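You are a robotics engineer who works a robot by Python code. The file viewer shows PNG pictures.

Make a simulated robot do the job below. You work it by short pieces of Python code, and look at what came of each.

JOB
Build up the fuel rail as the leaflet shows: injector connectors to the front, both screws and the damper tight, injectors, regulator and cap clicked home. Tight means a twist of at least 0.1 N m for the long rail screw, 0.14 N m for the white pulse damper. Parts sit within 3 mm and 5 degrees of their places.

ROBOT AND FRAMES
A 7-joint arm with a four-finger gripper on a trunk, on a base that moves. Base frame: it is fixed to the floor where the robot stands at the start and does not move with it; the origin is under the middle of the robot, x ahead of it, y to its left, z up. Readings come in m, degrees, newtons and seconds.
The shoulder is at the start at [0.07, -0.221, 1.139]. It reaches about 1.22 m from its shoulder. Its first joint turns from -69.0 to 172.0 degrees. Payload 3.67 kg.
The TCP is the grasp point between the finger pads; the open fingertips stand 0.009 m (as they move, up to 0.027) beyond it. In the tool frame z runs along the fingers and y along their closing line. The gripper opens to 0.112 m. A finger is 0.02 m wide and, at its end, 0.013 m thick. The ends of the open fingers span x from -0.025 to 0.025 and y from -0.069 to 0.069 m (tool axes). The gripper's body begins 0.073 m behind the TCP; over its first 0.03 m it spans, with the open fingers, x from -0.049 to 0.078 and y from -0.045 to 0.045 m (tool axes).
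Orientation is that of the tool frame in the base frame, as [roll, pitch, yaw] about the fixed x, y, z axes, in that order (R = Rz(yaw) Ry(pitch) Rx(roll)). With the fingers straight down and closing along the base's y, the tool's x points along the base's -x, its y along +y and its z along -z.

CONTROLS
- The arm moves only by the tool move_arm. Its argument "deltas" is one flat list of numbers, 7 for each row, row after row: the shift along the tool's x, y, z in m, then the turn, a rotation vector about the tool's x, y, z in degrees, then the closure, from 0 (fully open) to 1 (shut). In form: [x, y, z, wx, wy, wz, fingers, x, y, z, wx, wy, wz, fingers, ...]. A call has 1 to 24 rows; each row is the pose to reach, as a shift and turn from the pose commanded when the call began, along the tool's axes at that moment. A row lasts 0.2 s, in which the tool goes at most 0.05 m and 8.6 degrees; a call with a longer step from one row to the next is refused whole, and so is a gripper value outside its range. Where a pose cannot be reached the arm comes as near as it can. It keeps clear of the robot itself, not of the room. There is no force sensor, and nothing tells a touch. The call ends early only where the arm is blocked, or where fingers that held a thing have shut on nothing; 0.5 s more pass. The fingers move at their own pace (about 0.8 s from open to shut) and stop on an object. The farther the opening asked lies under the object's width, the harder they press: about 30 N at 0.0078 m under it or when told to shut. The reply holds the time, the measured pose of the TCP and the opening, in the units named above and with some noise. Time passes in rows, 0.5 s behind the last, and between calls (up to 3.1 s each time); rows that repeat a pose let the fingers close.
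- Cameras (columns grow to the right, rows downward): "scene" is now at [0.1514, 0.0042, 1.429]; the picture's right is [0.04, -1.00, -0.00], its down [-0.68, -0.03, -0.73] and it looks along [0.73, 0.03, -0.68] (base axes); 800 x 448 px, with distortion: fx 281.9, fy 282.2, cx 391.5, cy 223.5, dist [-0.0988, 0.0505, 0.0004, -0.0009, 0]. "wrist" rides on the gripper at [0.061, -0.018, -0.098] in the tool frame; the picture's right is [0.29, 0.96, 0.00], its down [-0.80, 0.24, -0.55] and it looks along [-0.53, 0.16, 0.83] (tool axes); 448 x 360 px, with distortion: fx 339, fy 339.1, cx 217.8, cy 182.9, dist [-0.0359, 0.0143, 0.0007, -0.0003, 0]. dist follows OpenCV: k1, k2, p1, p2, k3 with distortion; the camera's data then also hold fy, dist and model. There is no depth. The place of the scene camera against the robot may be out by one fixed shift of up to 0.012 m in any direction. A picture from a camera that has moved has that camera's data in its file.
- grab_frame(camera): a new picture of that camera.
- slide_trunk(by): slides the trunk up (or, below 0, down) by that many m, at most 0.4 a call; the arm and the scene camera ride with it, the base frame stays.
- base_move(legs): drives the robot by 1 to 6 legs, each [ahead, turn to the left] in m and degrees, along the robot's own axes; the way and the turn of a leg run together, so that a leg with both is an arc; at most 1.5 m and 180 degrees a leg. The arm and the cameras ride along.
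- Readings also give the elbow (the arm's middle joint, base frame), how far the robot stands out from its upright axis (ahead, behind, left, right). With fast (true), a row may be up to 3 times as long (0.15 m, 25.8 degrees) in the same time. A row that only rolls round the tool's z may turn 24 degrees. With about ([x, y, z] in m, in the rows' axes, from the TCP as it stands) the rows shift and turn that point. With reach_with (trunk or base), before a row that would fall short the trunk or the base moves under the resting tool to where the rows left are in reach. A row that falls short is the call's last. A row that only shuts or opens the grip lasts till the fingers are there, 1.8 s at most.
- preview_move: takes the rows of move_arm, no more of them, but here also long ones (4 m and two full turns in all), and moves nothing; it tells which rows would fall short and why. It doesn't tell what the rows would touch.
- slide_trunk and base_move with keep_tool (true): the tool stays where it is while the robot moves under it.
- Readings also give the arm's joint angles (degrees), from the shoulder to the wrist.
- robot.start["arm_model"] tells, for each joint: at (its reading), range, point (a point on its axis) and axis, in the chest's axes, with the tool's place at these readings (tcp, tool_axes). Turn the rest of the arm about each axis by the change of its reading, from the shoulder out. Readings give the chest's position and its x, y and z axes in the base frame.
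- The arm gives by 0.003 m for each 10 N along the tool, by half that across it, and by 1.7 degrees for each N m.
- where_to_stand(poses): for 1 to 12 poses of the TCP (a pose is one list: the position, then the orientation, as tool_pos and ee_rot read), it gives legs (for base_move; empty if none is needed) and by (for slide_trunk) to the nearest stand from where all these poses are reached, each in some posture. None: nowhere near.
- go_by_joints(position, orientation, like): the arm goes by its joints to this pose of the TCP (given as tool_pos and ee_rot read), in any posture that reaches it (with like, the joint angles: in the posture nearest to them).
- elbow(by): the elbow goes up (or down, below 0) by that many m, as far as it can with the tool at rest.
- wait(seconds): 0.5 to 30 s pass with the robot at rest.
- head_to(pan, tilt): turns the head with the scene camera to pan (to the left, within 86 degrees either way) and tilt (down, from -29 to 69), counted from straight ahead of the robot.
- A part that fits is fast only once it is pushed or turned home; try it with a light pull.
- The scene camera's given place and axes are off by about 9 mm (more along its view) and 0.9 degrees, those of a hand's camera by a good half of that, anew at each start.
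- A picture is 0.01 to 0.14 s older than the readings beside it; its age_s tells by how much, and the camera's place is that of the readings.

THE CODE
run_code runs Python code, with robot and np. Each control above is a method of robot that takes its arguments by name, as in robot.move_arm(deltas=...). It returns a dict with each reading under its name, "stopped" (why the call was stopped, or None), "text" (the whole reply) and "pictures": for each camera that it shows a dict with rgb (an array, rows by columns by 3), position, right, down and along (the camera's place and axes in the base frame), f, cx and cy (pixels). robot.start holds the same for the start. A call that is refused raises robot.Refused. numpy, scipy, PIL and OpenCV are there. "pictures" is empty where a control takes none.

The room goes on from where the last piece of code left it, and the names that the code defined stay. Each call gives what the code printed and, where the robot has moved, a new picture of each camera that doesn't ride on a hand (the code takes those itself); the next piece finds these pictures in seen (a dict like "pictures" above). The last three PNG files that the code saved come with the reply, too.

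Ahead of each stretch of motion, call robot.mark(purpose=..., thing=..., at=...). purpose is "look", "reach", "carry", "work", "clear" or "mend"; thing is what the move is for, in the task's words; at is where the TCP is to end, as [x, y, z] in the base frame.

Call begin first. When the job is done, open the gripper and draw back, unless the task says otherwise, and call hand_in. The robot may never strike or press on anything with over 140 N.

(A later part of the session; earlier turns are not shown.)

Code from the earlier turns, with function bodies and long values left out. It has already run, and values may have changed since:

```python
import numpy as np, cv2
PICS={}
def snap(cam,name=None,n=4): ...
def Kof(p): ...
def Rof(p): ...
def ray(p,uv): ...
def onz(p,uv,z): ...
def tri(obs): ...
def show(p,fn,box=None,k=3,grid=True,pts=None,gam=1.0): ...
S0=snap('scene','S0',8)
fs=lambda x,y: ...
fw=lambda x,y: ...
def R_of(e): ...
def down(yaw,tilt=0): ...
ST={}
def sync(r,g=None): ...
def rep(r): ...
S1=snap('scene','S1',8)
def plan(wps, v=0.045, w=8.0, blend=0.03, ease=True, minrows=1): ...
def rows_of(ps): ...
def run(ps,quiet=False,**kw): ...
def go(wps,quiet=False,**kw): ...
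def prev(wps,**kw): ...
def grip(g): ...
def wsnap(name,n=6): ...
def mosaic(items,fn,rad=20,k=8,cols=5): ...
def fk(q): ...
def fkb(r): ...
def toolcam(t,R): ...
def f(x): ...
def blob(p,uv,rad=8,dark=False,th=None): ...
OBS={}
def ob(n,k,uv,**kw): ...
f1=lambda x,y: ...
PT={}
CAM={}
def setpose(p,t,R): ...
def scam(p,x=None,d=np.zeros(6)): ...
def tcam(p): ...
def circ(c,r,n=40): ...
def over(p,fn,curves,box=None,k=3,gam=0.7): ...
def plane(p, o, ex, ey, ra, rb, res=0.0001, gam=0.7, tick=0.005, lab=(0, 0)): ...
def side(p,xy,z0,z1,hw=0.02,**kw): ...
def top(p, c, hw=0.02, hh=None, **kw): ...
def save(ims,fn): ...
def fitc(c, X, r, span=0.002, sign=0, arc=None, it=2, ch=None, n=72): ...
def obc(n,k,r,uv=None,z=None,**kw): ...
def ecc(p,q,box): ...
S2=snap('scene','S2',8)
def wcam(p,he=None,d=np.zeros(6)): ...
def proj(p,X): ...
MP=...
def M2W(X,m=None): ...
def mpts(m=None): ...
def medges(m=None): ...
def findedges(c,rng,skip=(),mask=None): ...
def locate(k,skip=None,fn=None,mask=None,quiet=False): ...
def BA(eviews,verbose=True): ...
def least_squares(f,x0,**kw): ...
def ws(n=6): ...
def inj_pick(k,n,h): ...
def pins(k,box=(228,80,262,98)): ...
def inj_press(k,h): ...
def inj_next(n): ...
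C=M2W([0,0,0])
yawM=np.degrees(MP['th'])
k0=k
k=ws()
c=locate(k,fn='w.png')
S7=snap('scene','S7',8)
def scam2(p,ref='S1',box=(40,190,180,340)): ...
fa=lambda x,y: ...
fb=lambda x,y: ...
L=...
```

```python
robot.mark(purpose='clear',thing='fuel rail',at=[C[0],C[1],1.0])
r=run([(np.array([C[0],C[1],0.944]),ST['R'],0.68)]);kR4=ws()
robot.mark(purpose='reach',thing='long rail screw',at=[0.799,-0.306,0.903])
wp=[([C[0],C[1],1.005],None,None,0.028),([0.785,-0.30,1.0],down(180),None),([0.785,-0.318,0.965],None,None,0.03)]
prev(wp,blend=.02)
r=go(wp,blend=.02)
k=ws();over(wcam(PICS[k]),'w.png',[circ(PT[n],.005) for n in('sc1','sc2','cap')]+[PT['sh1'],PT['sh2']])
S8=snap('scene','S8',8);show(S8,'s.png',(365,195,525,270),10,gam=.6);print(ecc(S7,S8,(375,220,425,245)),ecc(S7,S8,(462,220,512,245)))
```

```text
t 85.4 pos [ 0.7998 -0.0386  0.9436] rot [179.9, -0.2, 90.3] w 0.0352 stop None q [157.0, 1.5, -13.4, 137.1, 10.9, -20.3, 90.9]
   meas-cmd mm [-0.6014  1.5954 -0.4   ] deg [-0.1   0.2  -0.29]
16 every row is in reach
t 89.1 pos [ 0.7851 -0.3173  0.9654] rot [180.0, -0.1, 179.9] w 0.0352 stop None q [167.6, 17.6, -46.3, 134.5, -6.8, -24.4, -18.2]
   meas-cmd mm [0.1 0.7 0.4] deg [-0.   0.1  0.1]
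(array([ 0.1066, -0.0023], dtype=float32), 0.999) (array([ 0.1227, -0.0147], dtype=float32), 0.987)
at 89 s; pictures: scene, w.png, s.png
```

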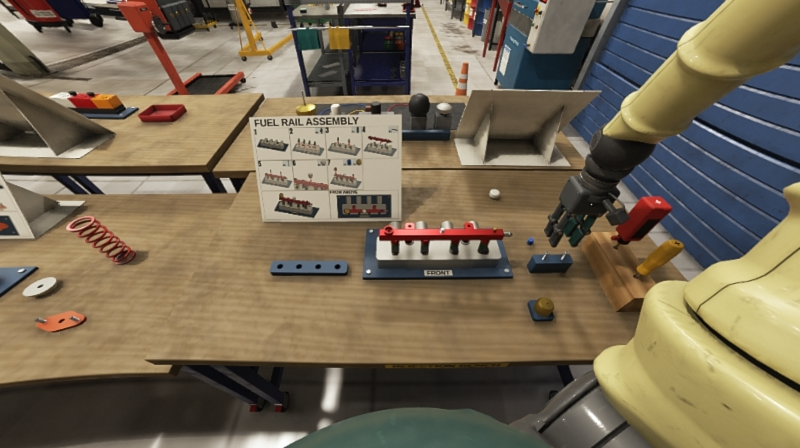

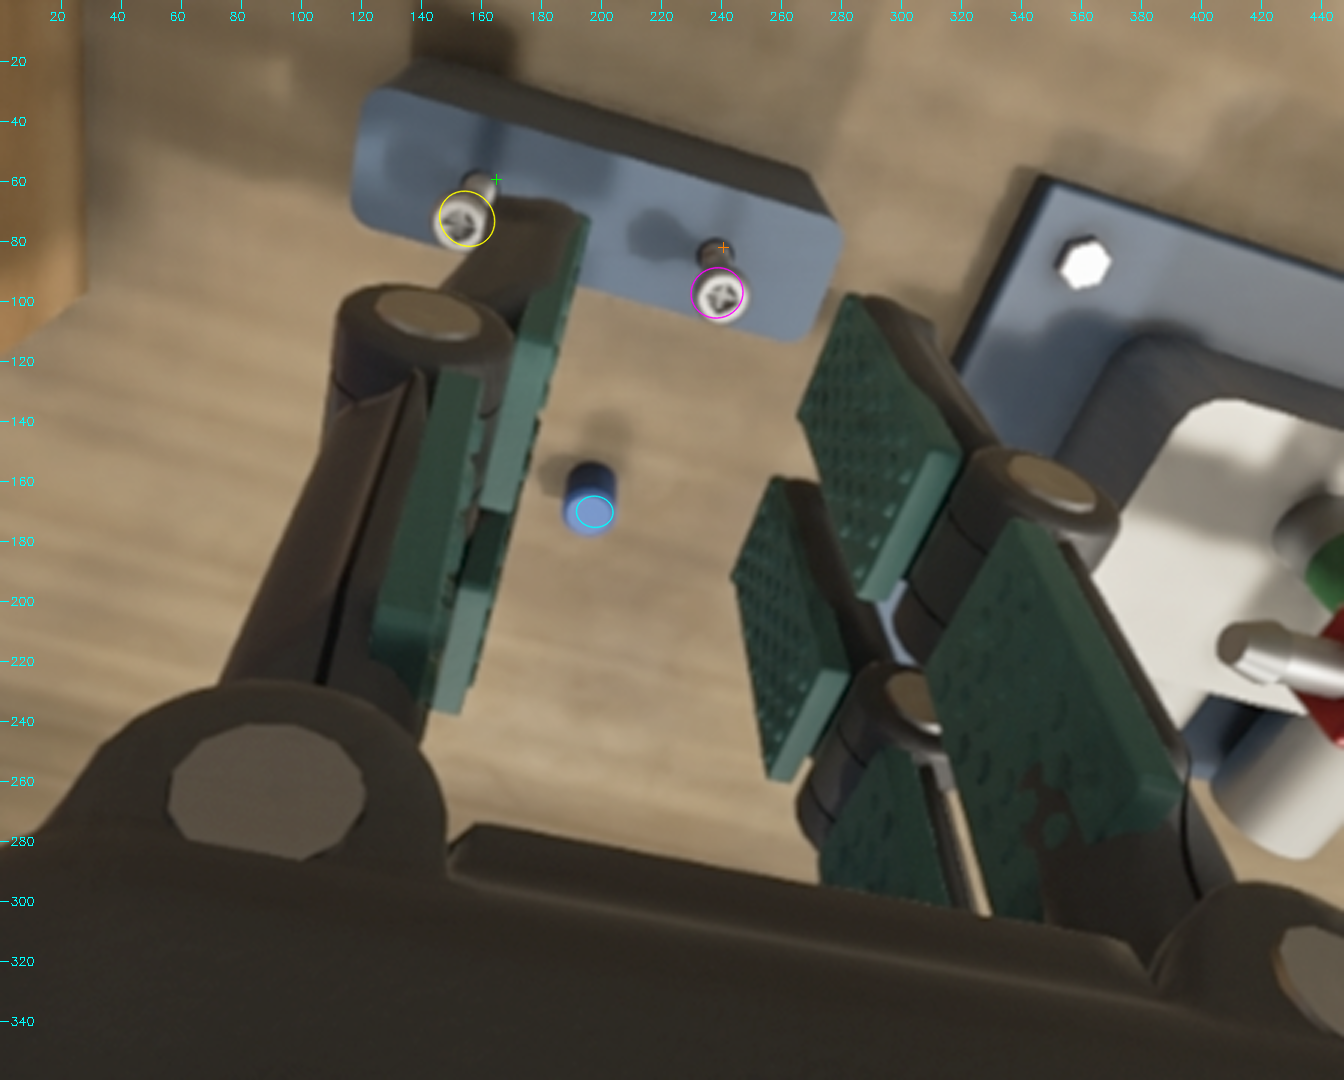

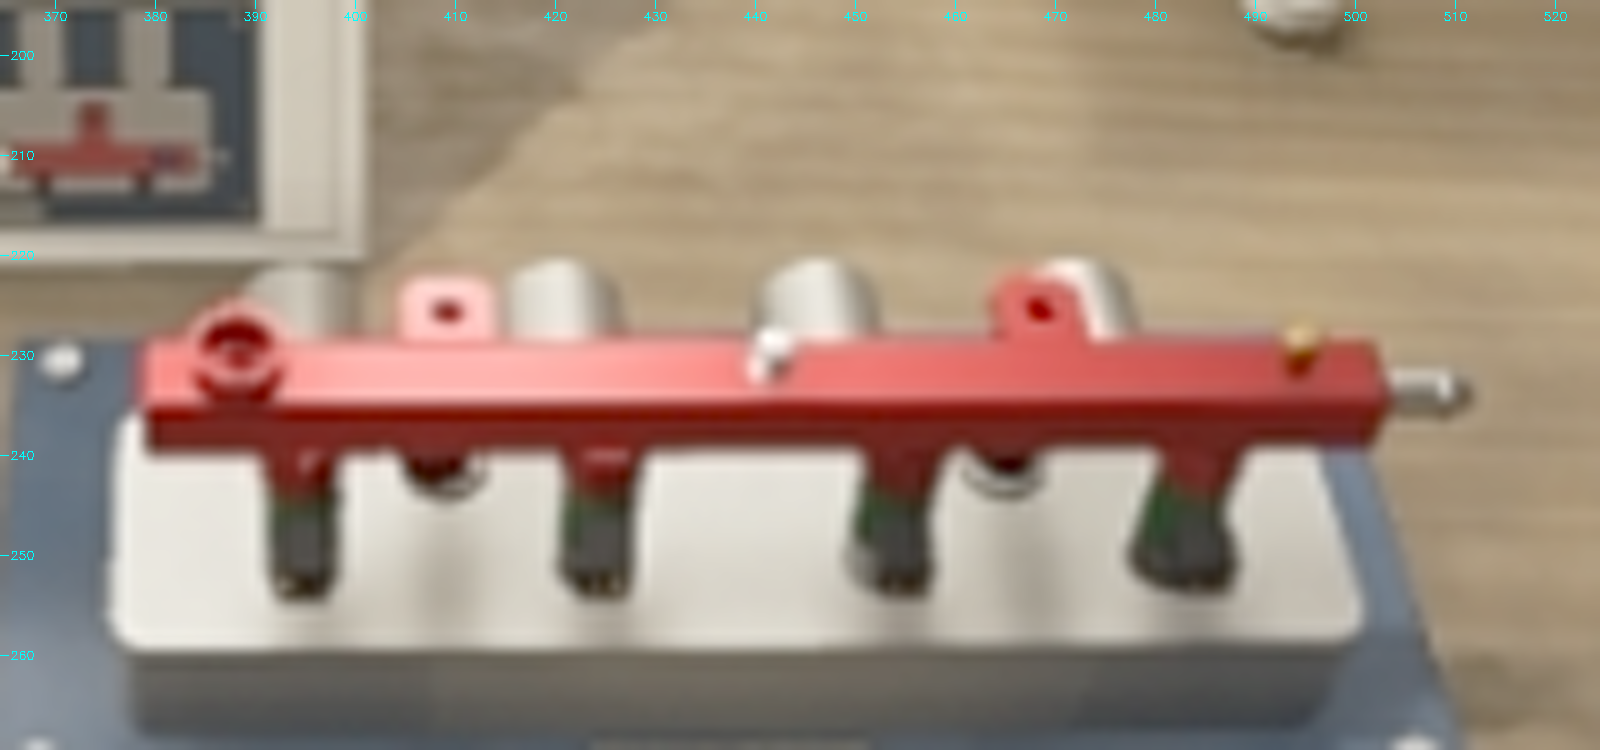

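```python
kA=k
obc('sc1',k,.005,uv=fw(720,298),sign=-1,span=.001);obc('sc2',k,.005,uv=fw(459,224),sign=-1,span=.001);obc('cap',k,.006,uv=fw(590,514),sign=-1,span=.0015,ch=[0,0,1]);ob('bFR',k,fw(1085,265),rad=12,th=170)
locate(k);BA(['W0','W2c','W3','W6','W7',k],False)
for n in('sc1','sc2','cap'): print(n,PT[n])
c=CAM[k];print(c['ep']);ST['p']=(c['ep']+ST['p'])/2
S=PT['sc1']
r=go([([S[0]+0.016,S[1],0.922],None,0.76)],v=0.016)
k=ws();c=wcam(PICS[k]);over(c,'w.png',[circ(PT[n],.005) for n in('sc1','sc2','cap')])
save([side(CAM[kA],PT['sc2'],.85,.90,.012,res=.00006),side(CAM[kA],PT['cap'],.80,.85,.012,res=.00006),side(c,S,.85,.90,.012,res=.00006),top(c,S,.008,res=.00004)],'a.png')
```

```text
sc1 W59 [240.4396  99.1742] [ 0.7841 -0.3057  0.8825] r 0.0046 q 1.00
sc2 W59 [152.4842  74.792 ] [ 0.7834 -0.3569  0.8852] r 0.0045 q 0.96
cap W59 [195.8547 171.2131] [ 0.868  -0.3134  0.8344] r 0.0062 q 0.97
W59 n 20 / 21 {'b': 8, 'e': 7, 'f': 5} rms 0.16 TCP [ 0.7843 -0.316   0.965 ] rot [ 179.89   -0.25 -179.98] est-read [-0.8  1.3 -0.4] est-cmd [-0.7  2.  -0. ]
HE [ 0.0623 -0.0213 -0.1069] sd [0.4929 0.2988 1.278 ] rot [-0.3101  0.0461  0.476 ] sd [0.0897 0.1517 0.0878] scene [-0.0001 -0.0164  0.0022 -0.0018 -0.0065  0.0043] fing [ 0.4837 -0.1276 -0.9238  0.3157]
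{'x': 0.8007, 'y': -0.0404, 'z': 0.8697, 'th': 0.0046, 'xf': -0.0245, 'xb': 0.0521, 'ye': 0.1553, 'pit': 0.0721, 'rh': 0.0079, 'l0': -0.045, 'l1': -0.0285, 'ly': 0.0356, 'lz': -0.0432, 'b0': -0.0351, 'b1': 0.1, 'by': 0.1752, 'bz': -0.0353}
sc1 [ 0.7824 -0.3056  0.8854]
sc2 [ 0.7828 -0.3562  0.8852]
cap [ 0.8672 -0.3125  0.8343]
[ 0.7845 -0.3167  0.9653]
t 90.3 pos [ 0.7978 -0.3059  0.9222] rot [-179.9, -0.2, 179.9] w 0.0282 stop None q [162.1, 20.7, -43.3, 133.7, -6.1, -19.6, -17.0]
   meas-cmd mm [-0.6046 -0.3014  0.2   ] deg [0.1 0.2 0.1]
at 90 s; pictures: scene, w.png, a.png
```

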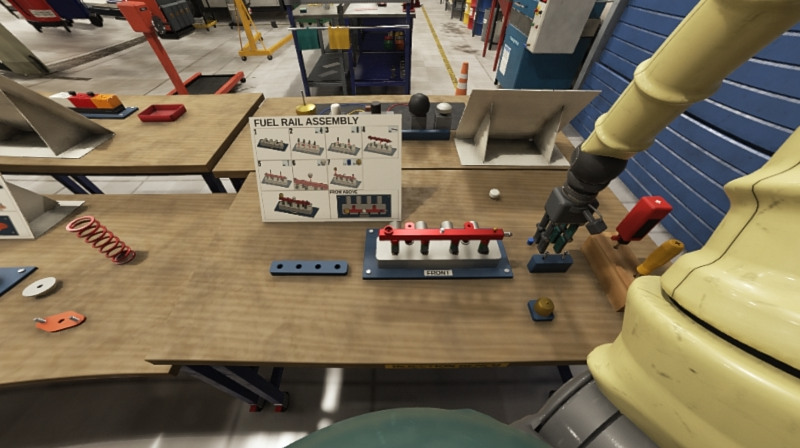

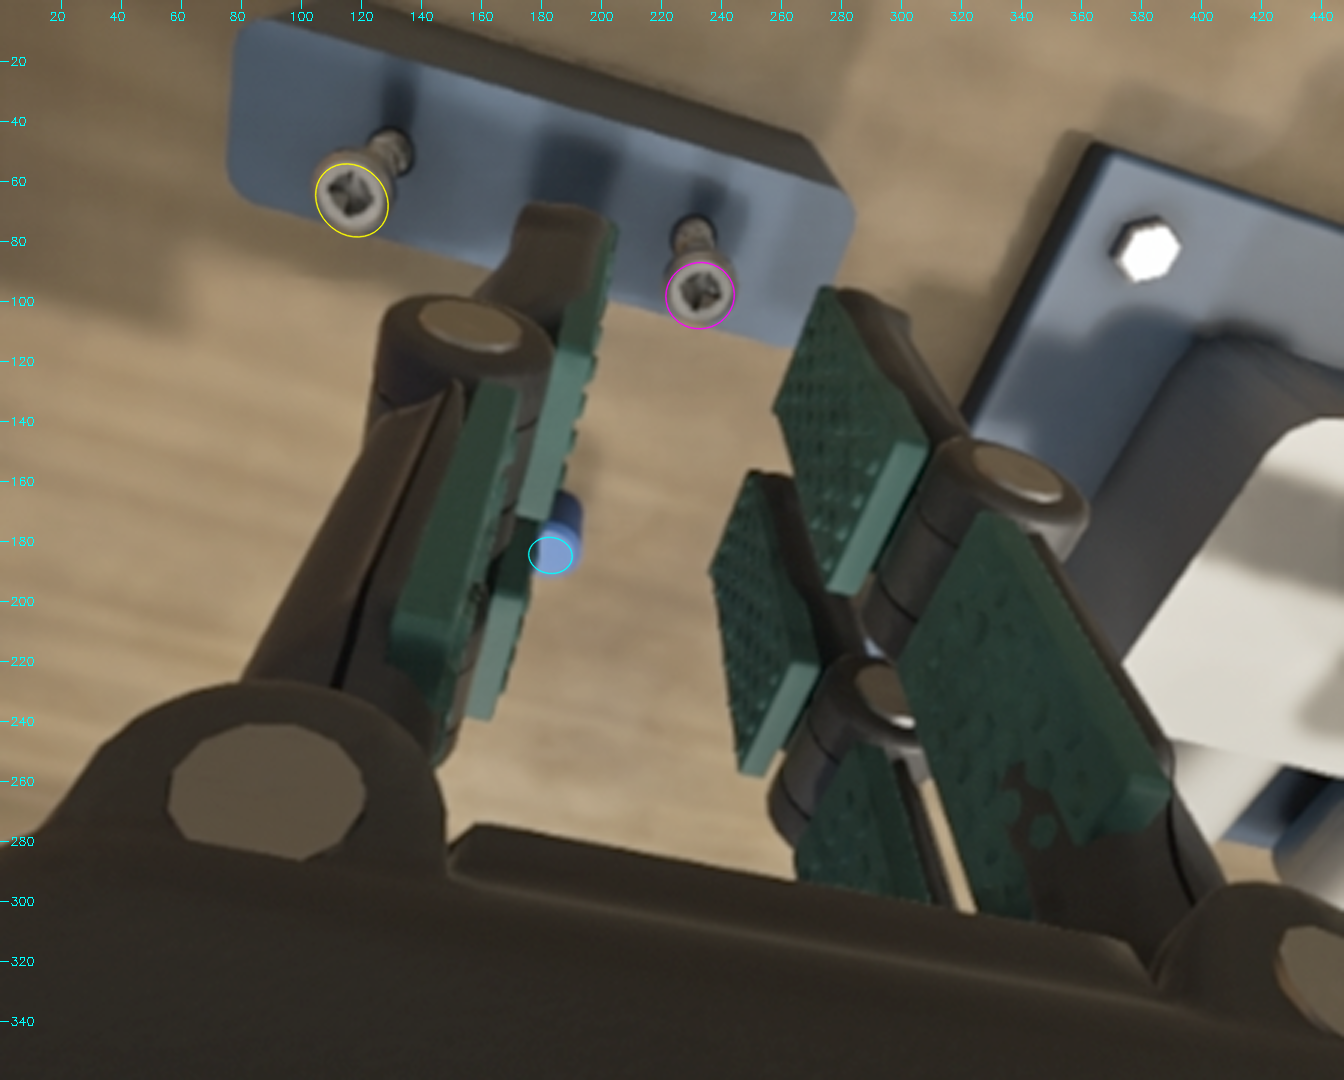

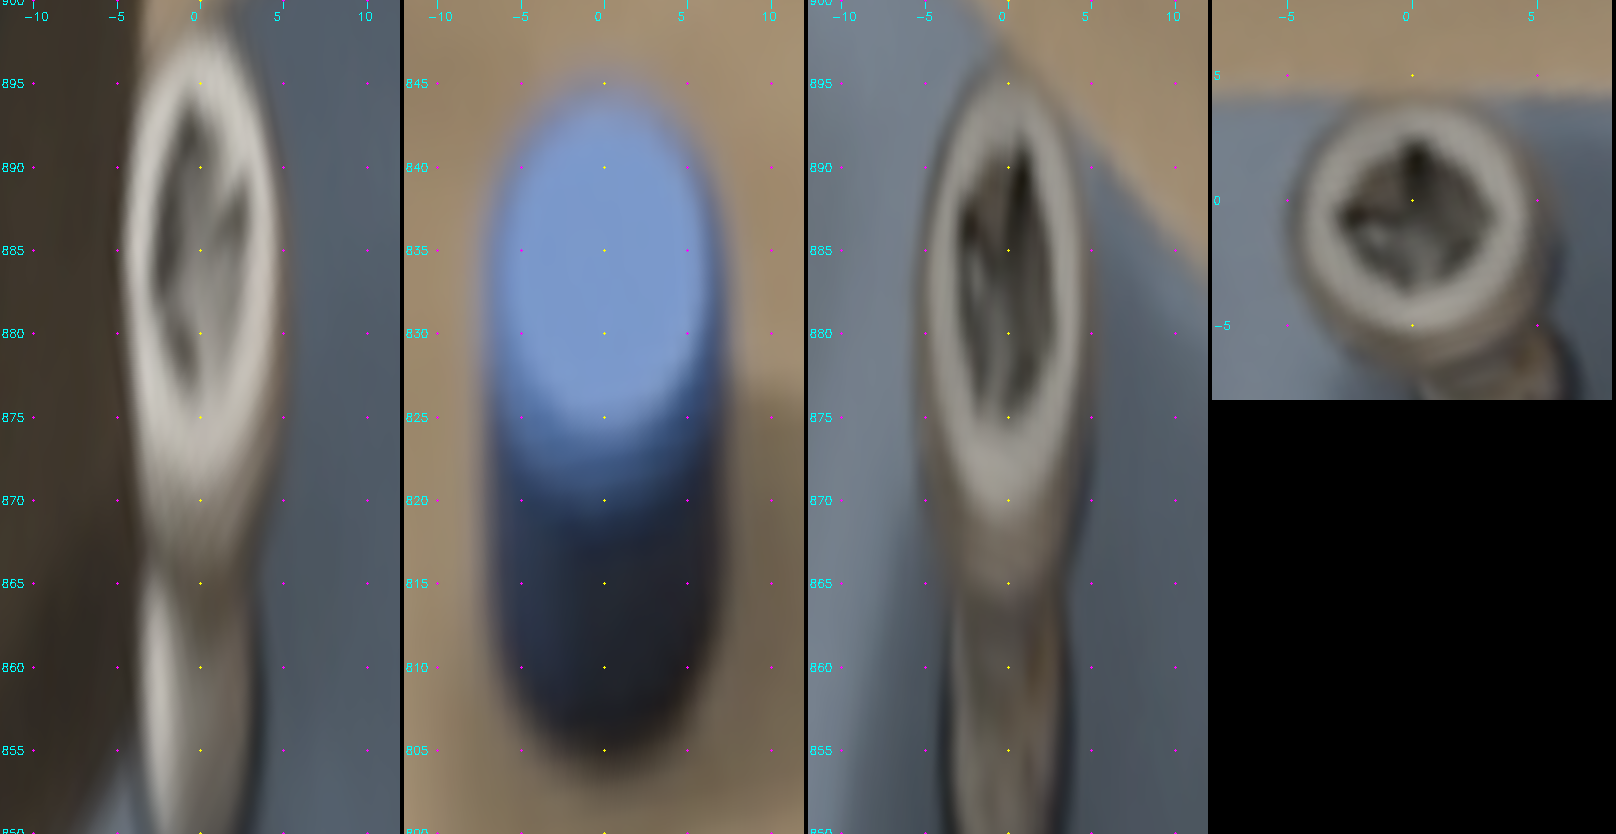

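```python
kB=k
obc('sc1',k,.0045,sign=-1,span=.0008,uv=fw(700,292));obc('sc2',k,.0045,sign=-1,span=.0008,uv=fw(351,195));ob('bFR',k,fw(1148,252),rad=14,th=170)
locate(k);BA(['W0','W2c','W3','W6','W7',kA,k],False)
for n in('sc1','sc2','cap'): print(n,PT[n])
c=CAM[k];print(c['ep']);ST['p']=c['ep'].copy();S=PT['sc1']
r=go([([S[0]+0.016,S[1],S[2]+0.0195],None,0.80)],v=0.009)
k=ws();print(fitc(tcam(PICS[k]),[.016,0,.0195],.0045,sign=-1,span=.001,it=3))
r=grip(1.0);k=ws();T=tcam(PICS[k]);over(T,'w.png',[circ([.016,0,.0195],.0045),np.array([[.016,0,.0195],[.016,0,.086]])],box=(180,40,290,150),k=9,gam=.55)
```

```text
sc1 W60 [233.1251  96.5618] [ 0.7816 -0.3057  0.8854] r 0.0044 q 1.00
sc2 W60 [116.4055  64.4099] [ 0.782  -0.3565  0.8852] r 0.0045 q 0.94
W60 n 22 / 23 {'b': 7, 'e': 15} rms 0.14 TCP [ 0.7983 -0.3054  0.9225] rot [-179.96   -0.13  179.95] est-read [0.5 0.5 0.3] est-cmd [-0.1  0.2  0.5]
HE [ 0.0623 -0.0213 -0.1069] sd [0.486  0.2907 1.2765] rot [-0.3221  0.0284  0.4756] sd [0.0872 0.1455 0.0828] scene [-0.0004 -0.0165  0.002  -0.002  -0.0061  0.0044] fing [ 0.4844 -0.1192 -0.915   0.3177]
{'x': 0.8007, 'y': -0.0405, 'z': 0.8696, 'th': 0.0042, 'xf': -0.0245, 'xb': 0.0521, 'ye': 0.1553, 'pit': 0.0721, 'rh': 0.0079, 'l0': -0.045, 'l1': -0.0286, 'ly': 0.0356, 'lz': -0.0432, 'b0': -0.0351, 'b1': 0.1001, 'by': 0.1753, 'bz': -0.0352}
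sc1 [ 0.7821 -0.3056  0.8855]
sc2 [ 0.7825 -0.3563  0.8855]
cap [ 0.867  -0.3126  0.8344]
[ 0.7982 -0.3057  0.9225]
t 91.5 pos [ 0.7982 -0.304   0.9026] rot [180.0, -0.2, 179.9] w 0.0238 stop None q [160.4, 22.1, -42.8, 133.8, -6.2, -17.4, -16.9]
   meas-cmd mm [ 0.0517  1.5709 -2.4322] deg [-0.   0.2  0.1]
(array([ 0.0155, -0.0006,  0.0195]), np.float64(0.004490940583336495), np.float64(1.0))
t 92.3 pos [ 0.7983 -0.3044  0.9023] rot [180.0, -0.2, 179.9] w 0.0107 stop None q [160.4, 22.1, -42.8, 133.8, -6.2, -17.4, -16.9]
   meas-cmd mm [ 0.1517  1.1709 -2.7322] deg [-0.   0.2  0.1]
at 92 s; pictures: scene, w.png
```

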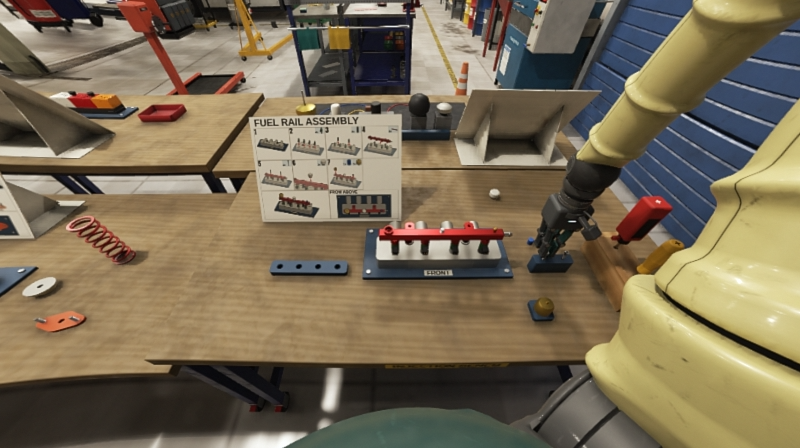

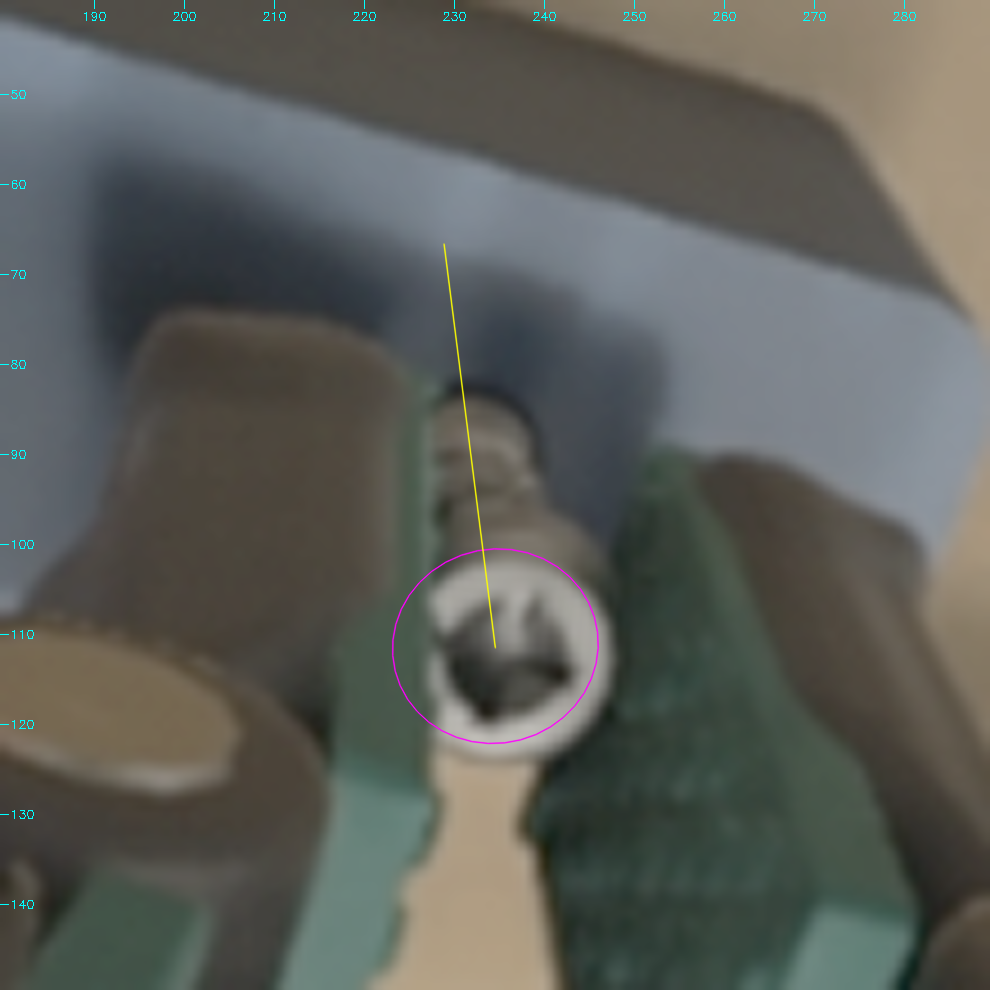

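```python
kG=k;locate(kG)
B1=M2W([0.032,MP['pit'],0]);B2=M2W([0.032,-MP['pit'],0]);C=M2W([0,0,0])
robot.mark(purpose='carry',thing='long rail screw',at=[B1[0]+.016,B1[1],0.957])
p=ST['p'].copy()
r=go([([p[0],p[1],0.96],None,None,0.018),([p[0],p[1],1.0],None,None,0.04),([B1[0]+.01,-0.2,1.06],None,None),([B1[0]+.016,B1[1],1.055],None,None),([B1[0]+.016,B1[1],1.028],None,None,0.015)],blend=0.03)
k=ws();c=locate(k);over(c,'w.png',[circ(B1+[0,0,.058],.0033),circ(B2+[0,0,.058],.0033),circ(C+[0,0,.0835],.004),circ(M2W([0,.1215,.081]),.01)])
T=tcam(PICS[k]);over(T,'a.png',[circ([.016,0,.0175],.0045),np.array([[.016,0,.0175],[.016,0,.085]]),circ([.016,0,.084],.003)],box=(190,40,280,130),k=11,gam=.55)
S9=snap('scene','S9',8);show(S9,'s.png',(385,180,435,240),16,gam=.6)
```

```text
W62 n 22 / 22 {'b': 6, 'e': 16} rms 0.11 TCP [ 0.7991 -0.3038  0.9028] rot [179.91  -0.08 179.92] est-read [0.8 0.6 0.5] est-cmd [ 0.9  1.8 -2.2]
t 95.9 pos [0.8476 0.0321 1.028 ] rot [180.0, -0.2, 179.9] w 0.0107 stop None q [160.9, -6.7, -10.7, 127.0, 16.8, -36.6, 2.7]
   meas-cmd mm [-0.8166  0.3453  0.    ] deg [-0.   0.2  0.1]
W63 n 46 / 46 {'b': 39, 'e': 7} rms 0.13 TCP [0.8475 0.0329 1.0281] rot [179.89  -0.21 179.99] est-read [-0.1  0.8  0.1] est-cmd [-0.9  1.1  0.1]
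at 96 s; pictures: scene, w.png, a.png, s.png
```

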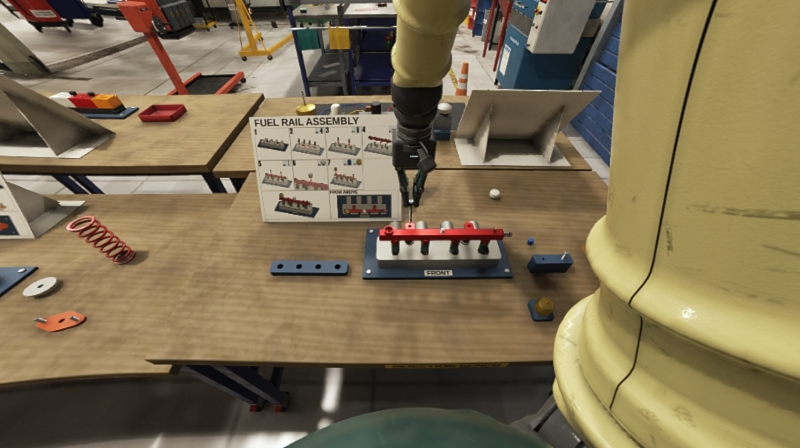

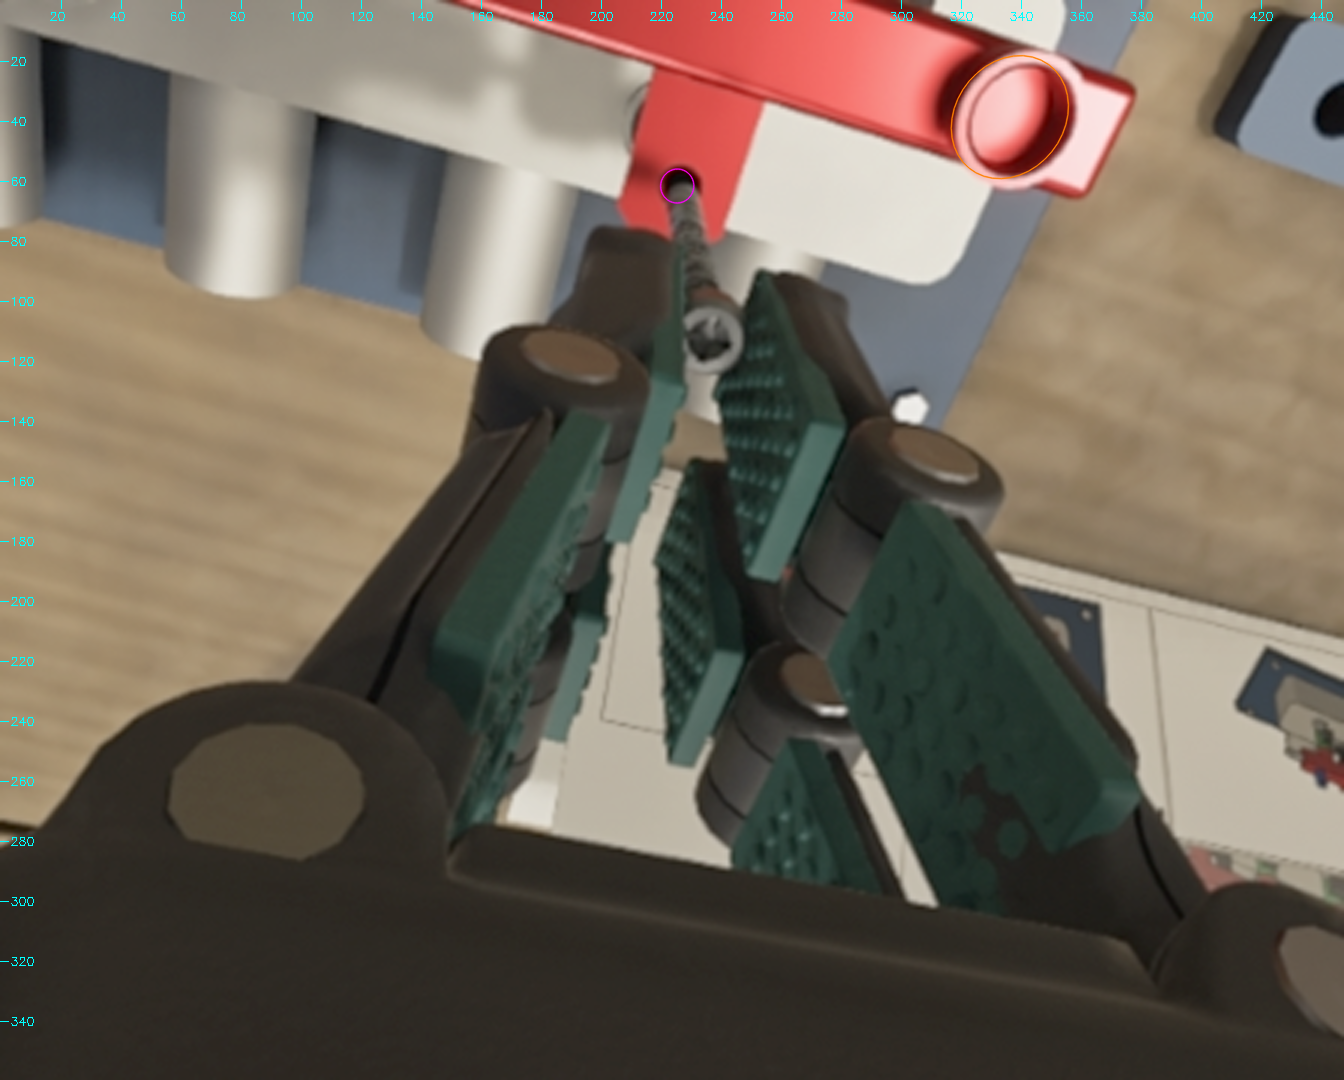

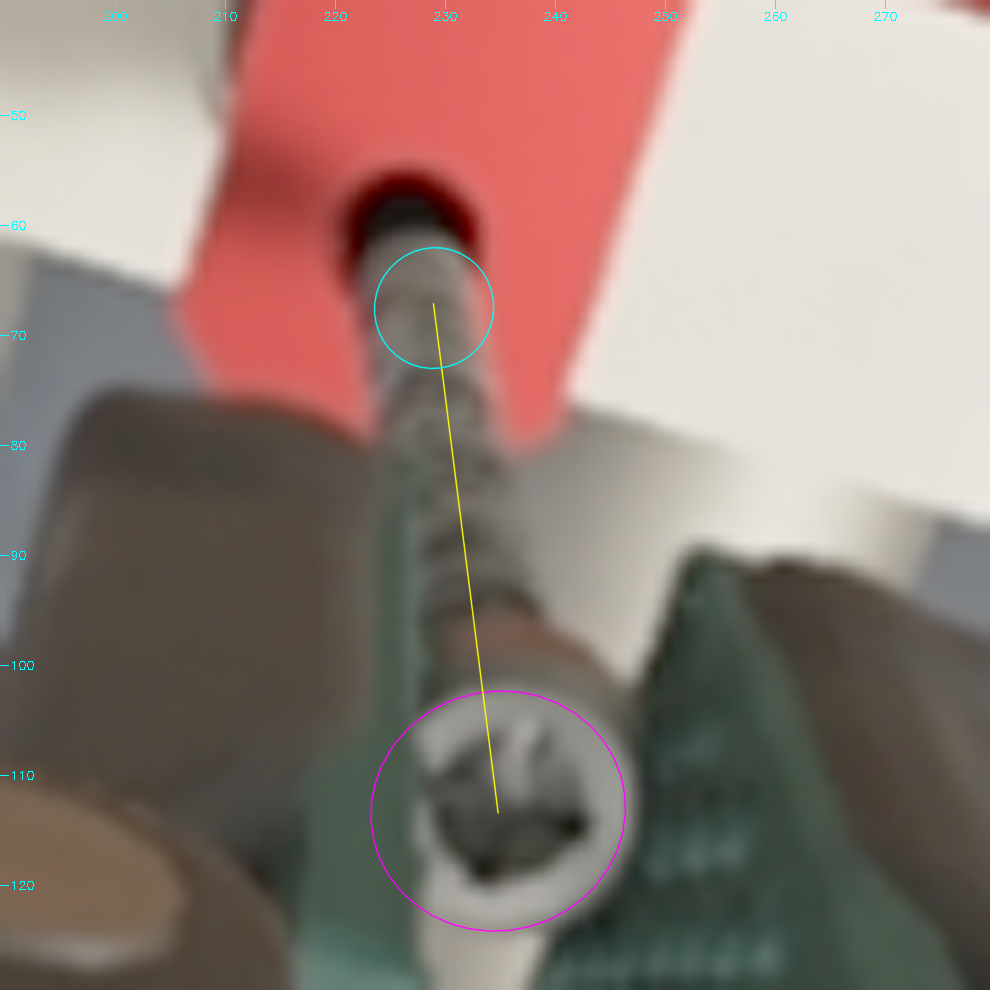

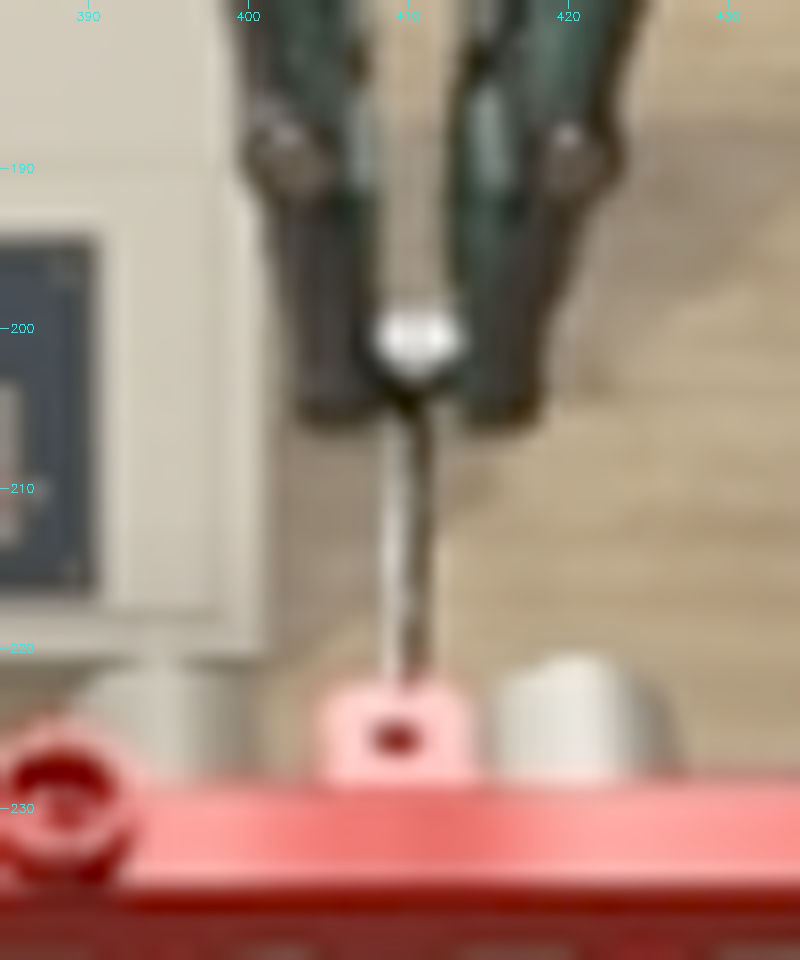

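```python
def tiphole(k,zt,uvt,uvh,rt=.0027):
    c=CAM[k];red=[1,-1,0]
    Hh,rh,qh=fitc(c,onz(c,uvh,0.928),.0036,sign=1,span=.0008,ch=[1,0,0],arc=(95,285),it=2)
    Tp=onz(c,uvt,c['ep'][2]-zt);print('hole',Hh,rh,qh,'tip',Tp,'to go mm',(Hh-Tp)*1000)
    over(c,'a.png',[circ(Hh,rh),circ(Tp,rt),Hh,Tp],box=(205,45,255,95),k=18,gam=.55);return Hh,Tp
Hh,Tp=tiphole(k,.085,(227.0,64.8),(226.6,61.2));print(Hh-B1);HB1=Hh.copy()
import shutil;shutil.copy('a.png','b.png')
d=Hh-Tp;k0=k
r=go([(ST['p']+[d[0],d[1],d[2]+0.003],None,None)],v=0.005)
k=ws();c=locate(k)
over(c,'a.png',[circ(HB1,.0036),circ(onz(c,(227,64.8),c['ep'][2]-.085),.0027)],box=(205,45,255,95),k=18,gam=.55);print(HB1-onz(c,(227,64.8),c['ep'][2]-.085))
```

```text
hole [0.8321 0.0325 0.928 ] 0.003897765455259033 0.9583333333333334 tip [0.8303 0.0317 0.9431] to go mm [  1.7944   0.8297 -15.1313]
[-0.0003  0.0008  0.0584]
t 96.9 pos [0.8507 0.0334 1.0164] rot [180.0, -0.2, 179.9] w 0.0107 stop None q [159.6, -6.4, -10.4, 127.0, 17.0, -35.2, 2.6]
   meas-cmd mm [0.4891 0.8156 0.5313] deg [-0.   0.2  0.1]
W64 n 43 / 43 {'b': 37, 'e': 6} rms 0.12 TCP [0.85   0.0341 1.0165] rot [179.91  -0.3  179.96] est-read [-0.7  0.7  0.1] est-cmd [-0.2  1.5  0.6]
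[-0.0006 -0.0004 -0.0035]
at 97 s; pictures: scene, b.png, a.png
```

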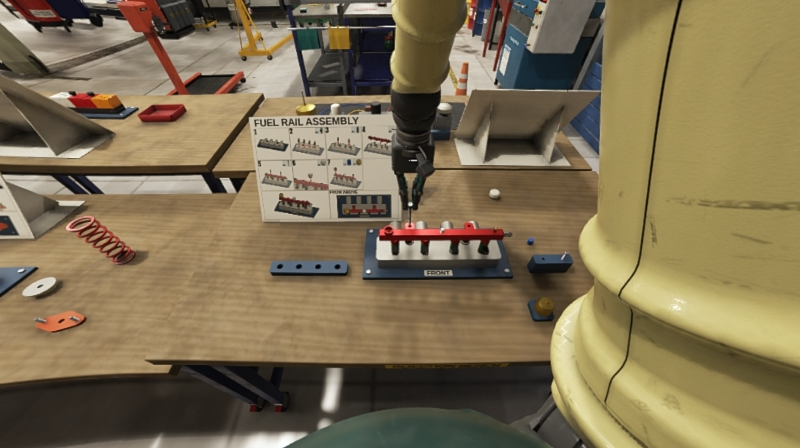

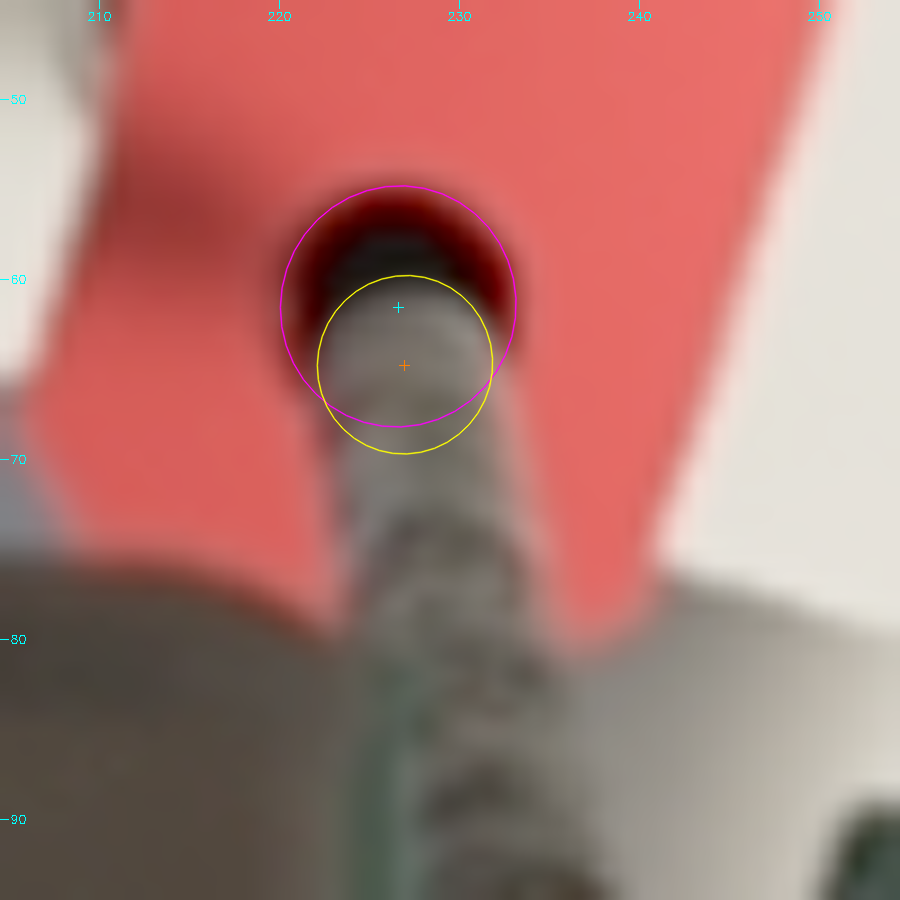

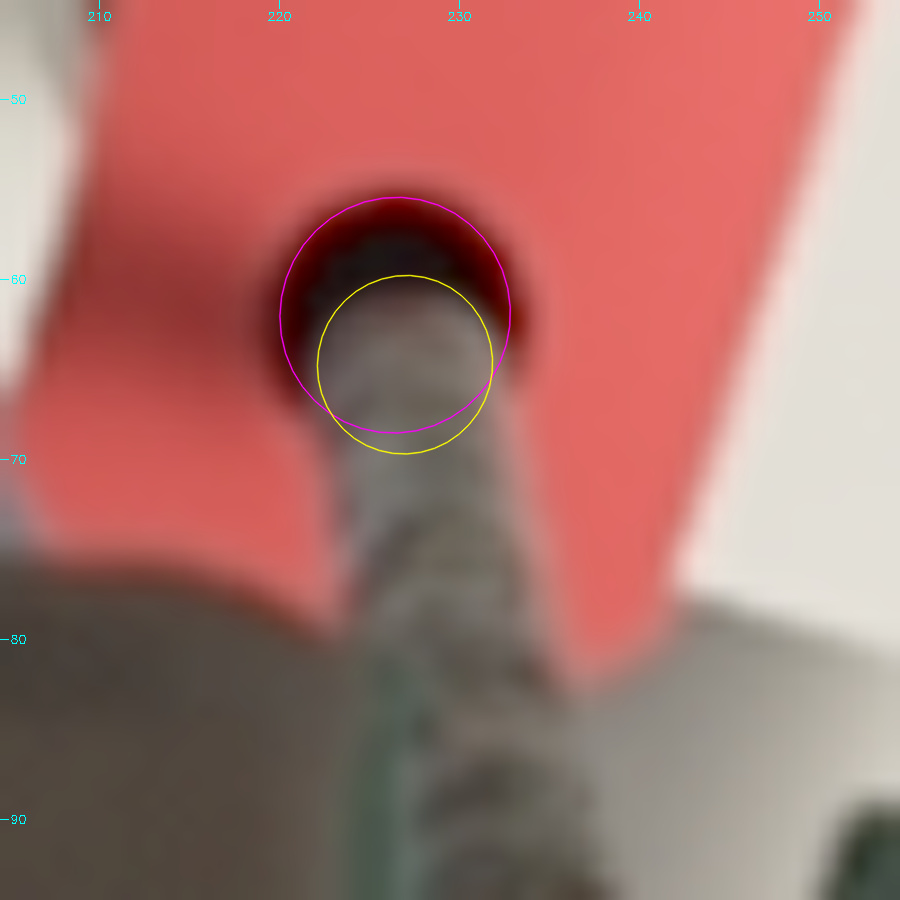

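```python
ST['p']=c['ep'].copy();k0=k
r=go([(ST['p']+[-.0006,-.0004,-.003],None,None),(ST['p']+[-.0008,-.0007,-.014],None,None)],v=0.005,blend=0)
k=ws();c=locate(k);e=ecc(PICS[k0],PICS[k],(228,102,248,125));print(e)
if c['ep'][2]-ST['p'][2]<.002 and np.abs(e[0]).max()<1:
    r=go([([HB1[0]+.0163,HB1[1]-.0004,0.9568],None,None)],v=0.009)
    k=ws();c=locate(k);print(ecc(PICS[k0],PICS[k],(228,102,248,125)))
over(c,'w.png',[circ(HB1,.0039),circ(M2W([0,.1215,.081]),.01)])
```

```text
t 97.9 pos [0.8475 0.0322 1.0019] rot [180.0, -0.2, 179.9] w 0.0107 stop None q [158.4, -5.9, -10.2, 127.5, 17.1, -33.4, 2.4]
   meas-cmd mm [-1.6745 -1.2023 -0.5564] deg [-0.   0.2  0.1]
W65 n 47 / 49 {'b': 38, 'e': 9} rms 0.18 TCP [0.8489 0.0334 1.0023] rot [179.85  -0.02 179.99] est-read [1.4 1.2 0.4] est-cmd [-0.3 -0.  -0.1]
(array([ 0.0058, -0.002 ], dtype=float32), 0.999)
t 99.6 pos [0.8476 0.0309 0.9569] rot [179.9, -0.2, 179.9] w 0.0107 stop None q [153.9, -4.2, -9.4, 128.5, 17.7, -27.5, 1.9]
   meas-cmd mm [-0.807  -1.2063  0.1   ] deg [-0.1  0.2  0.1]
W66 n 35 / 36 {'b': 29, 'e': 6} rms 0.16 TCP [0.8481 0.0313 0.9572] rot [ 179.87   -0.14 -179.99] est-read [0.5 0.4 0.3] est-cmd [-0.3 -0.8  0.4]
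(array([-0.0297,  0.0053], dtype=float32), 0.988)
at 100 s; pictures: scene, w.png
```

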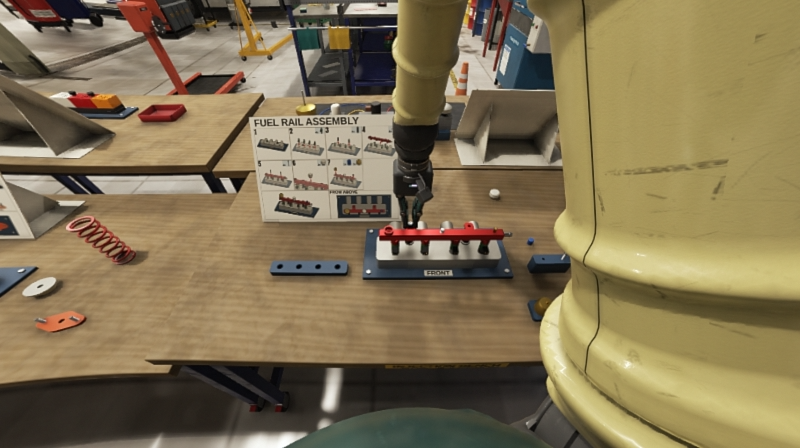

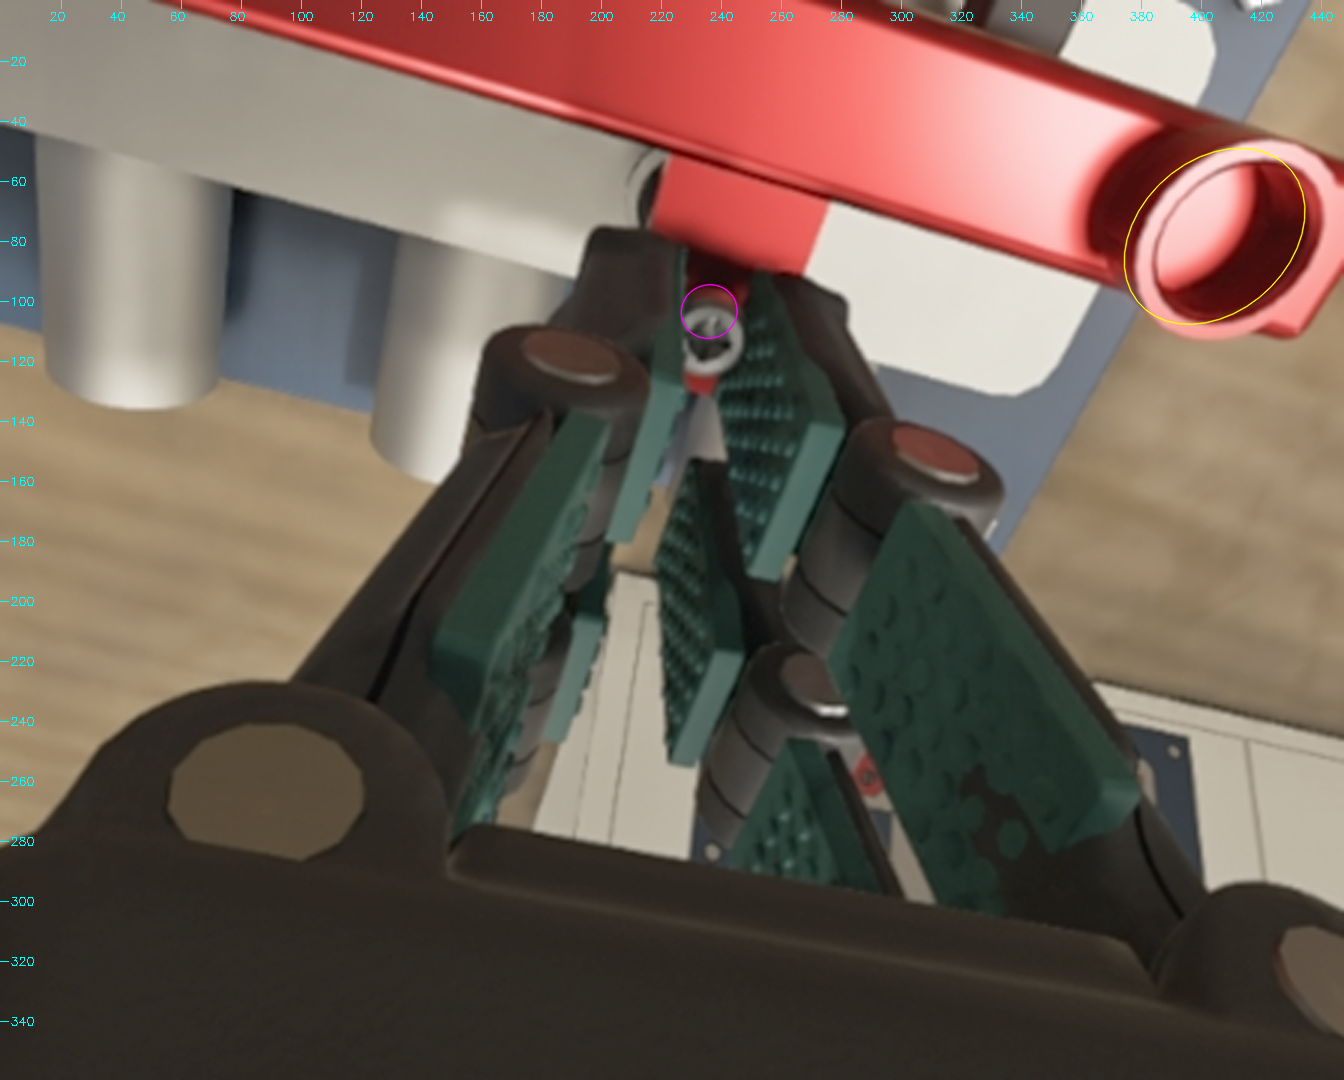

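```python
robot.mark(purpose='clear',thing='long rail screw',at=[ST['p'][0],ST['p'][1],1.0])
r=grip(0.77);k=ws();kS1=k;c=locate(k);print(fitc(c,[HB1[0],HB1[1],.937],.0045,sign=-1,span=.001,it=3,ch=[0,0,1]))
over(c,'a.png',[circ([HB1[0],HB1[1],.937],.0045)],box=(190,60,290,150),k=10,gam=.6)
S=PT['sc2'];p=ST['p'].copy()
robot.mark(purpose='reach',thing='long rail screw',at=[S[0]+.016,S[1],0.904])
r=go([([p[0],p[1],1.0],None,None,0.025),([0.83,-0.24,0.995],None,None),([S[0]+.016,S[1],0.96],None,None),([S[0]+.016,S[1],0.922],None,None,0.02)],blend=.025)
k=ws();c=wcam(PICS[k]);over(c,'w.png',[circ(PT[n],.005) for n in('sc2','cap','bFR')])
```

```text
t 100.4 pos [0.8471 0.0306 0.9558] rot [179.9, -0.2, 179.9] w 0.0257 stop None q [153.8, -4.1, -9.4, 128.5, 17.7, -27.4, 1.8]
   meas-cmd mm [-1.307  -1.5063 -1.    ] deg [-0.1  0.2  0.1]
W67 n 28 / 28 {'b': 23, 'e': 5} rms 0.16 TCP [0.8478 0.031  0.9561] rot [179.86  -0.12 179.97] est-read [0.7 0.4 0.3] est-cmd [-0.6 -1.1 -0.7]
(array([0.8323, 0.0317, 0.937 ]), np.float64(0.004457647056776626), np.float64(0.8472222222222222))
t 103.5 pos [ 0.7979 -0.3585  0.9211] rot [-179.9, -0.1, 179.9] w 0.0257 stop None q [163.2, 23.3, -48.7, 130.9, -5.7, -20.9, -23.1]
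   meas-cmd mm [-0.5625 -2.24   -0.9   ] deg [0.1 0.1 0.1]
at 104 s; pictures: scene, a.png, w.png
```

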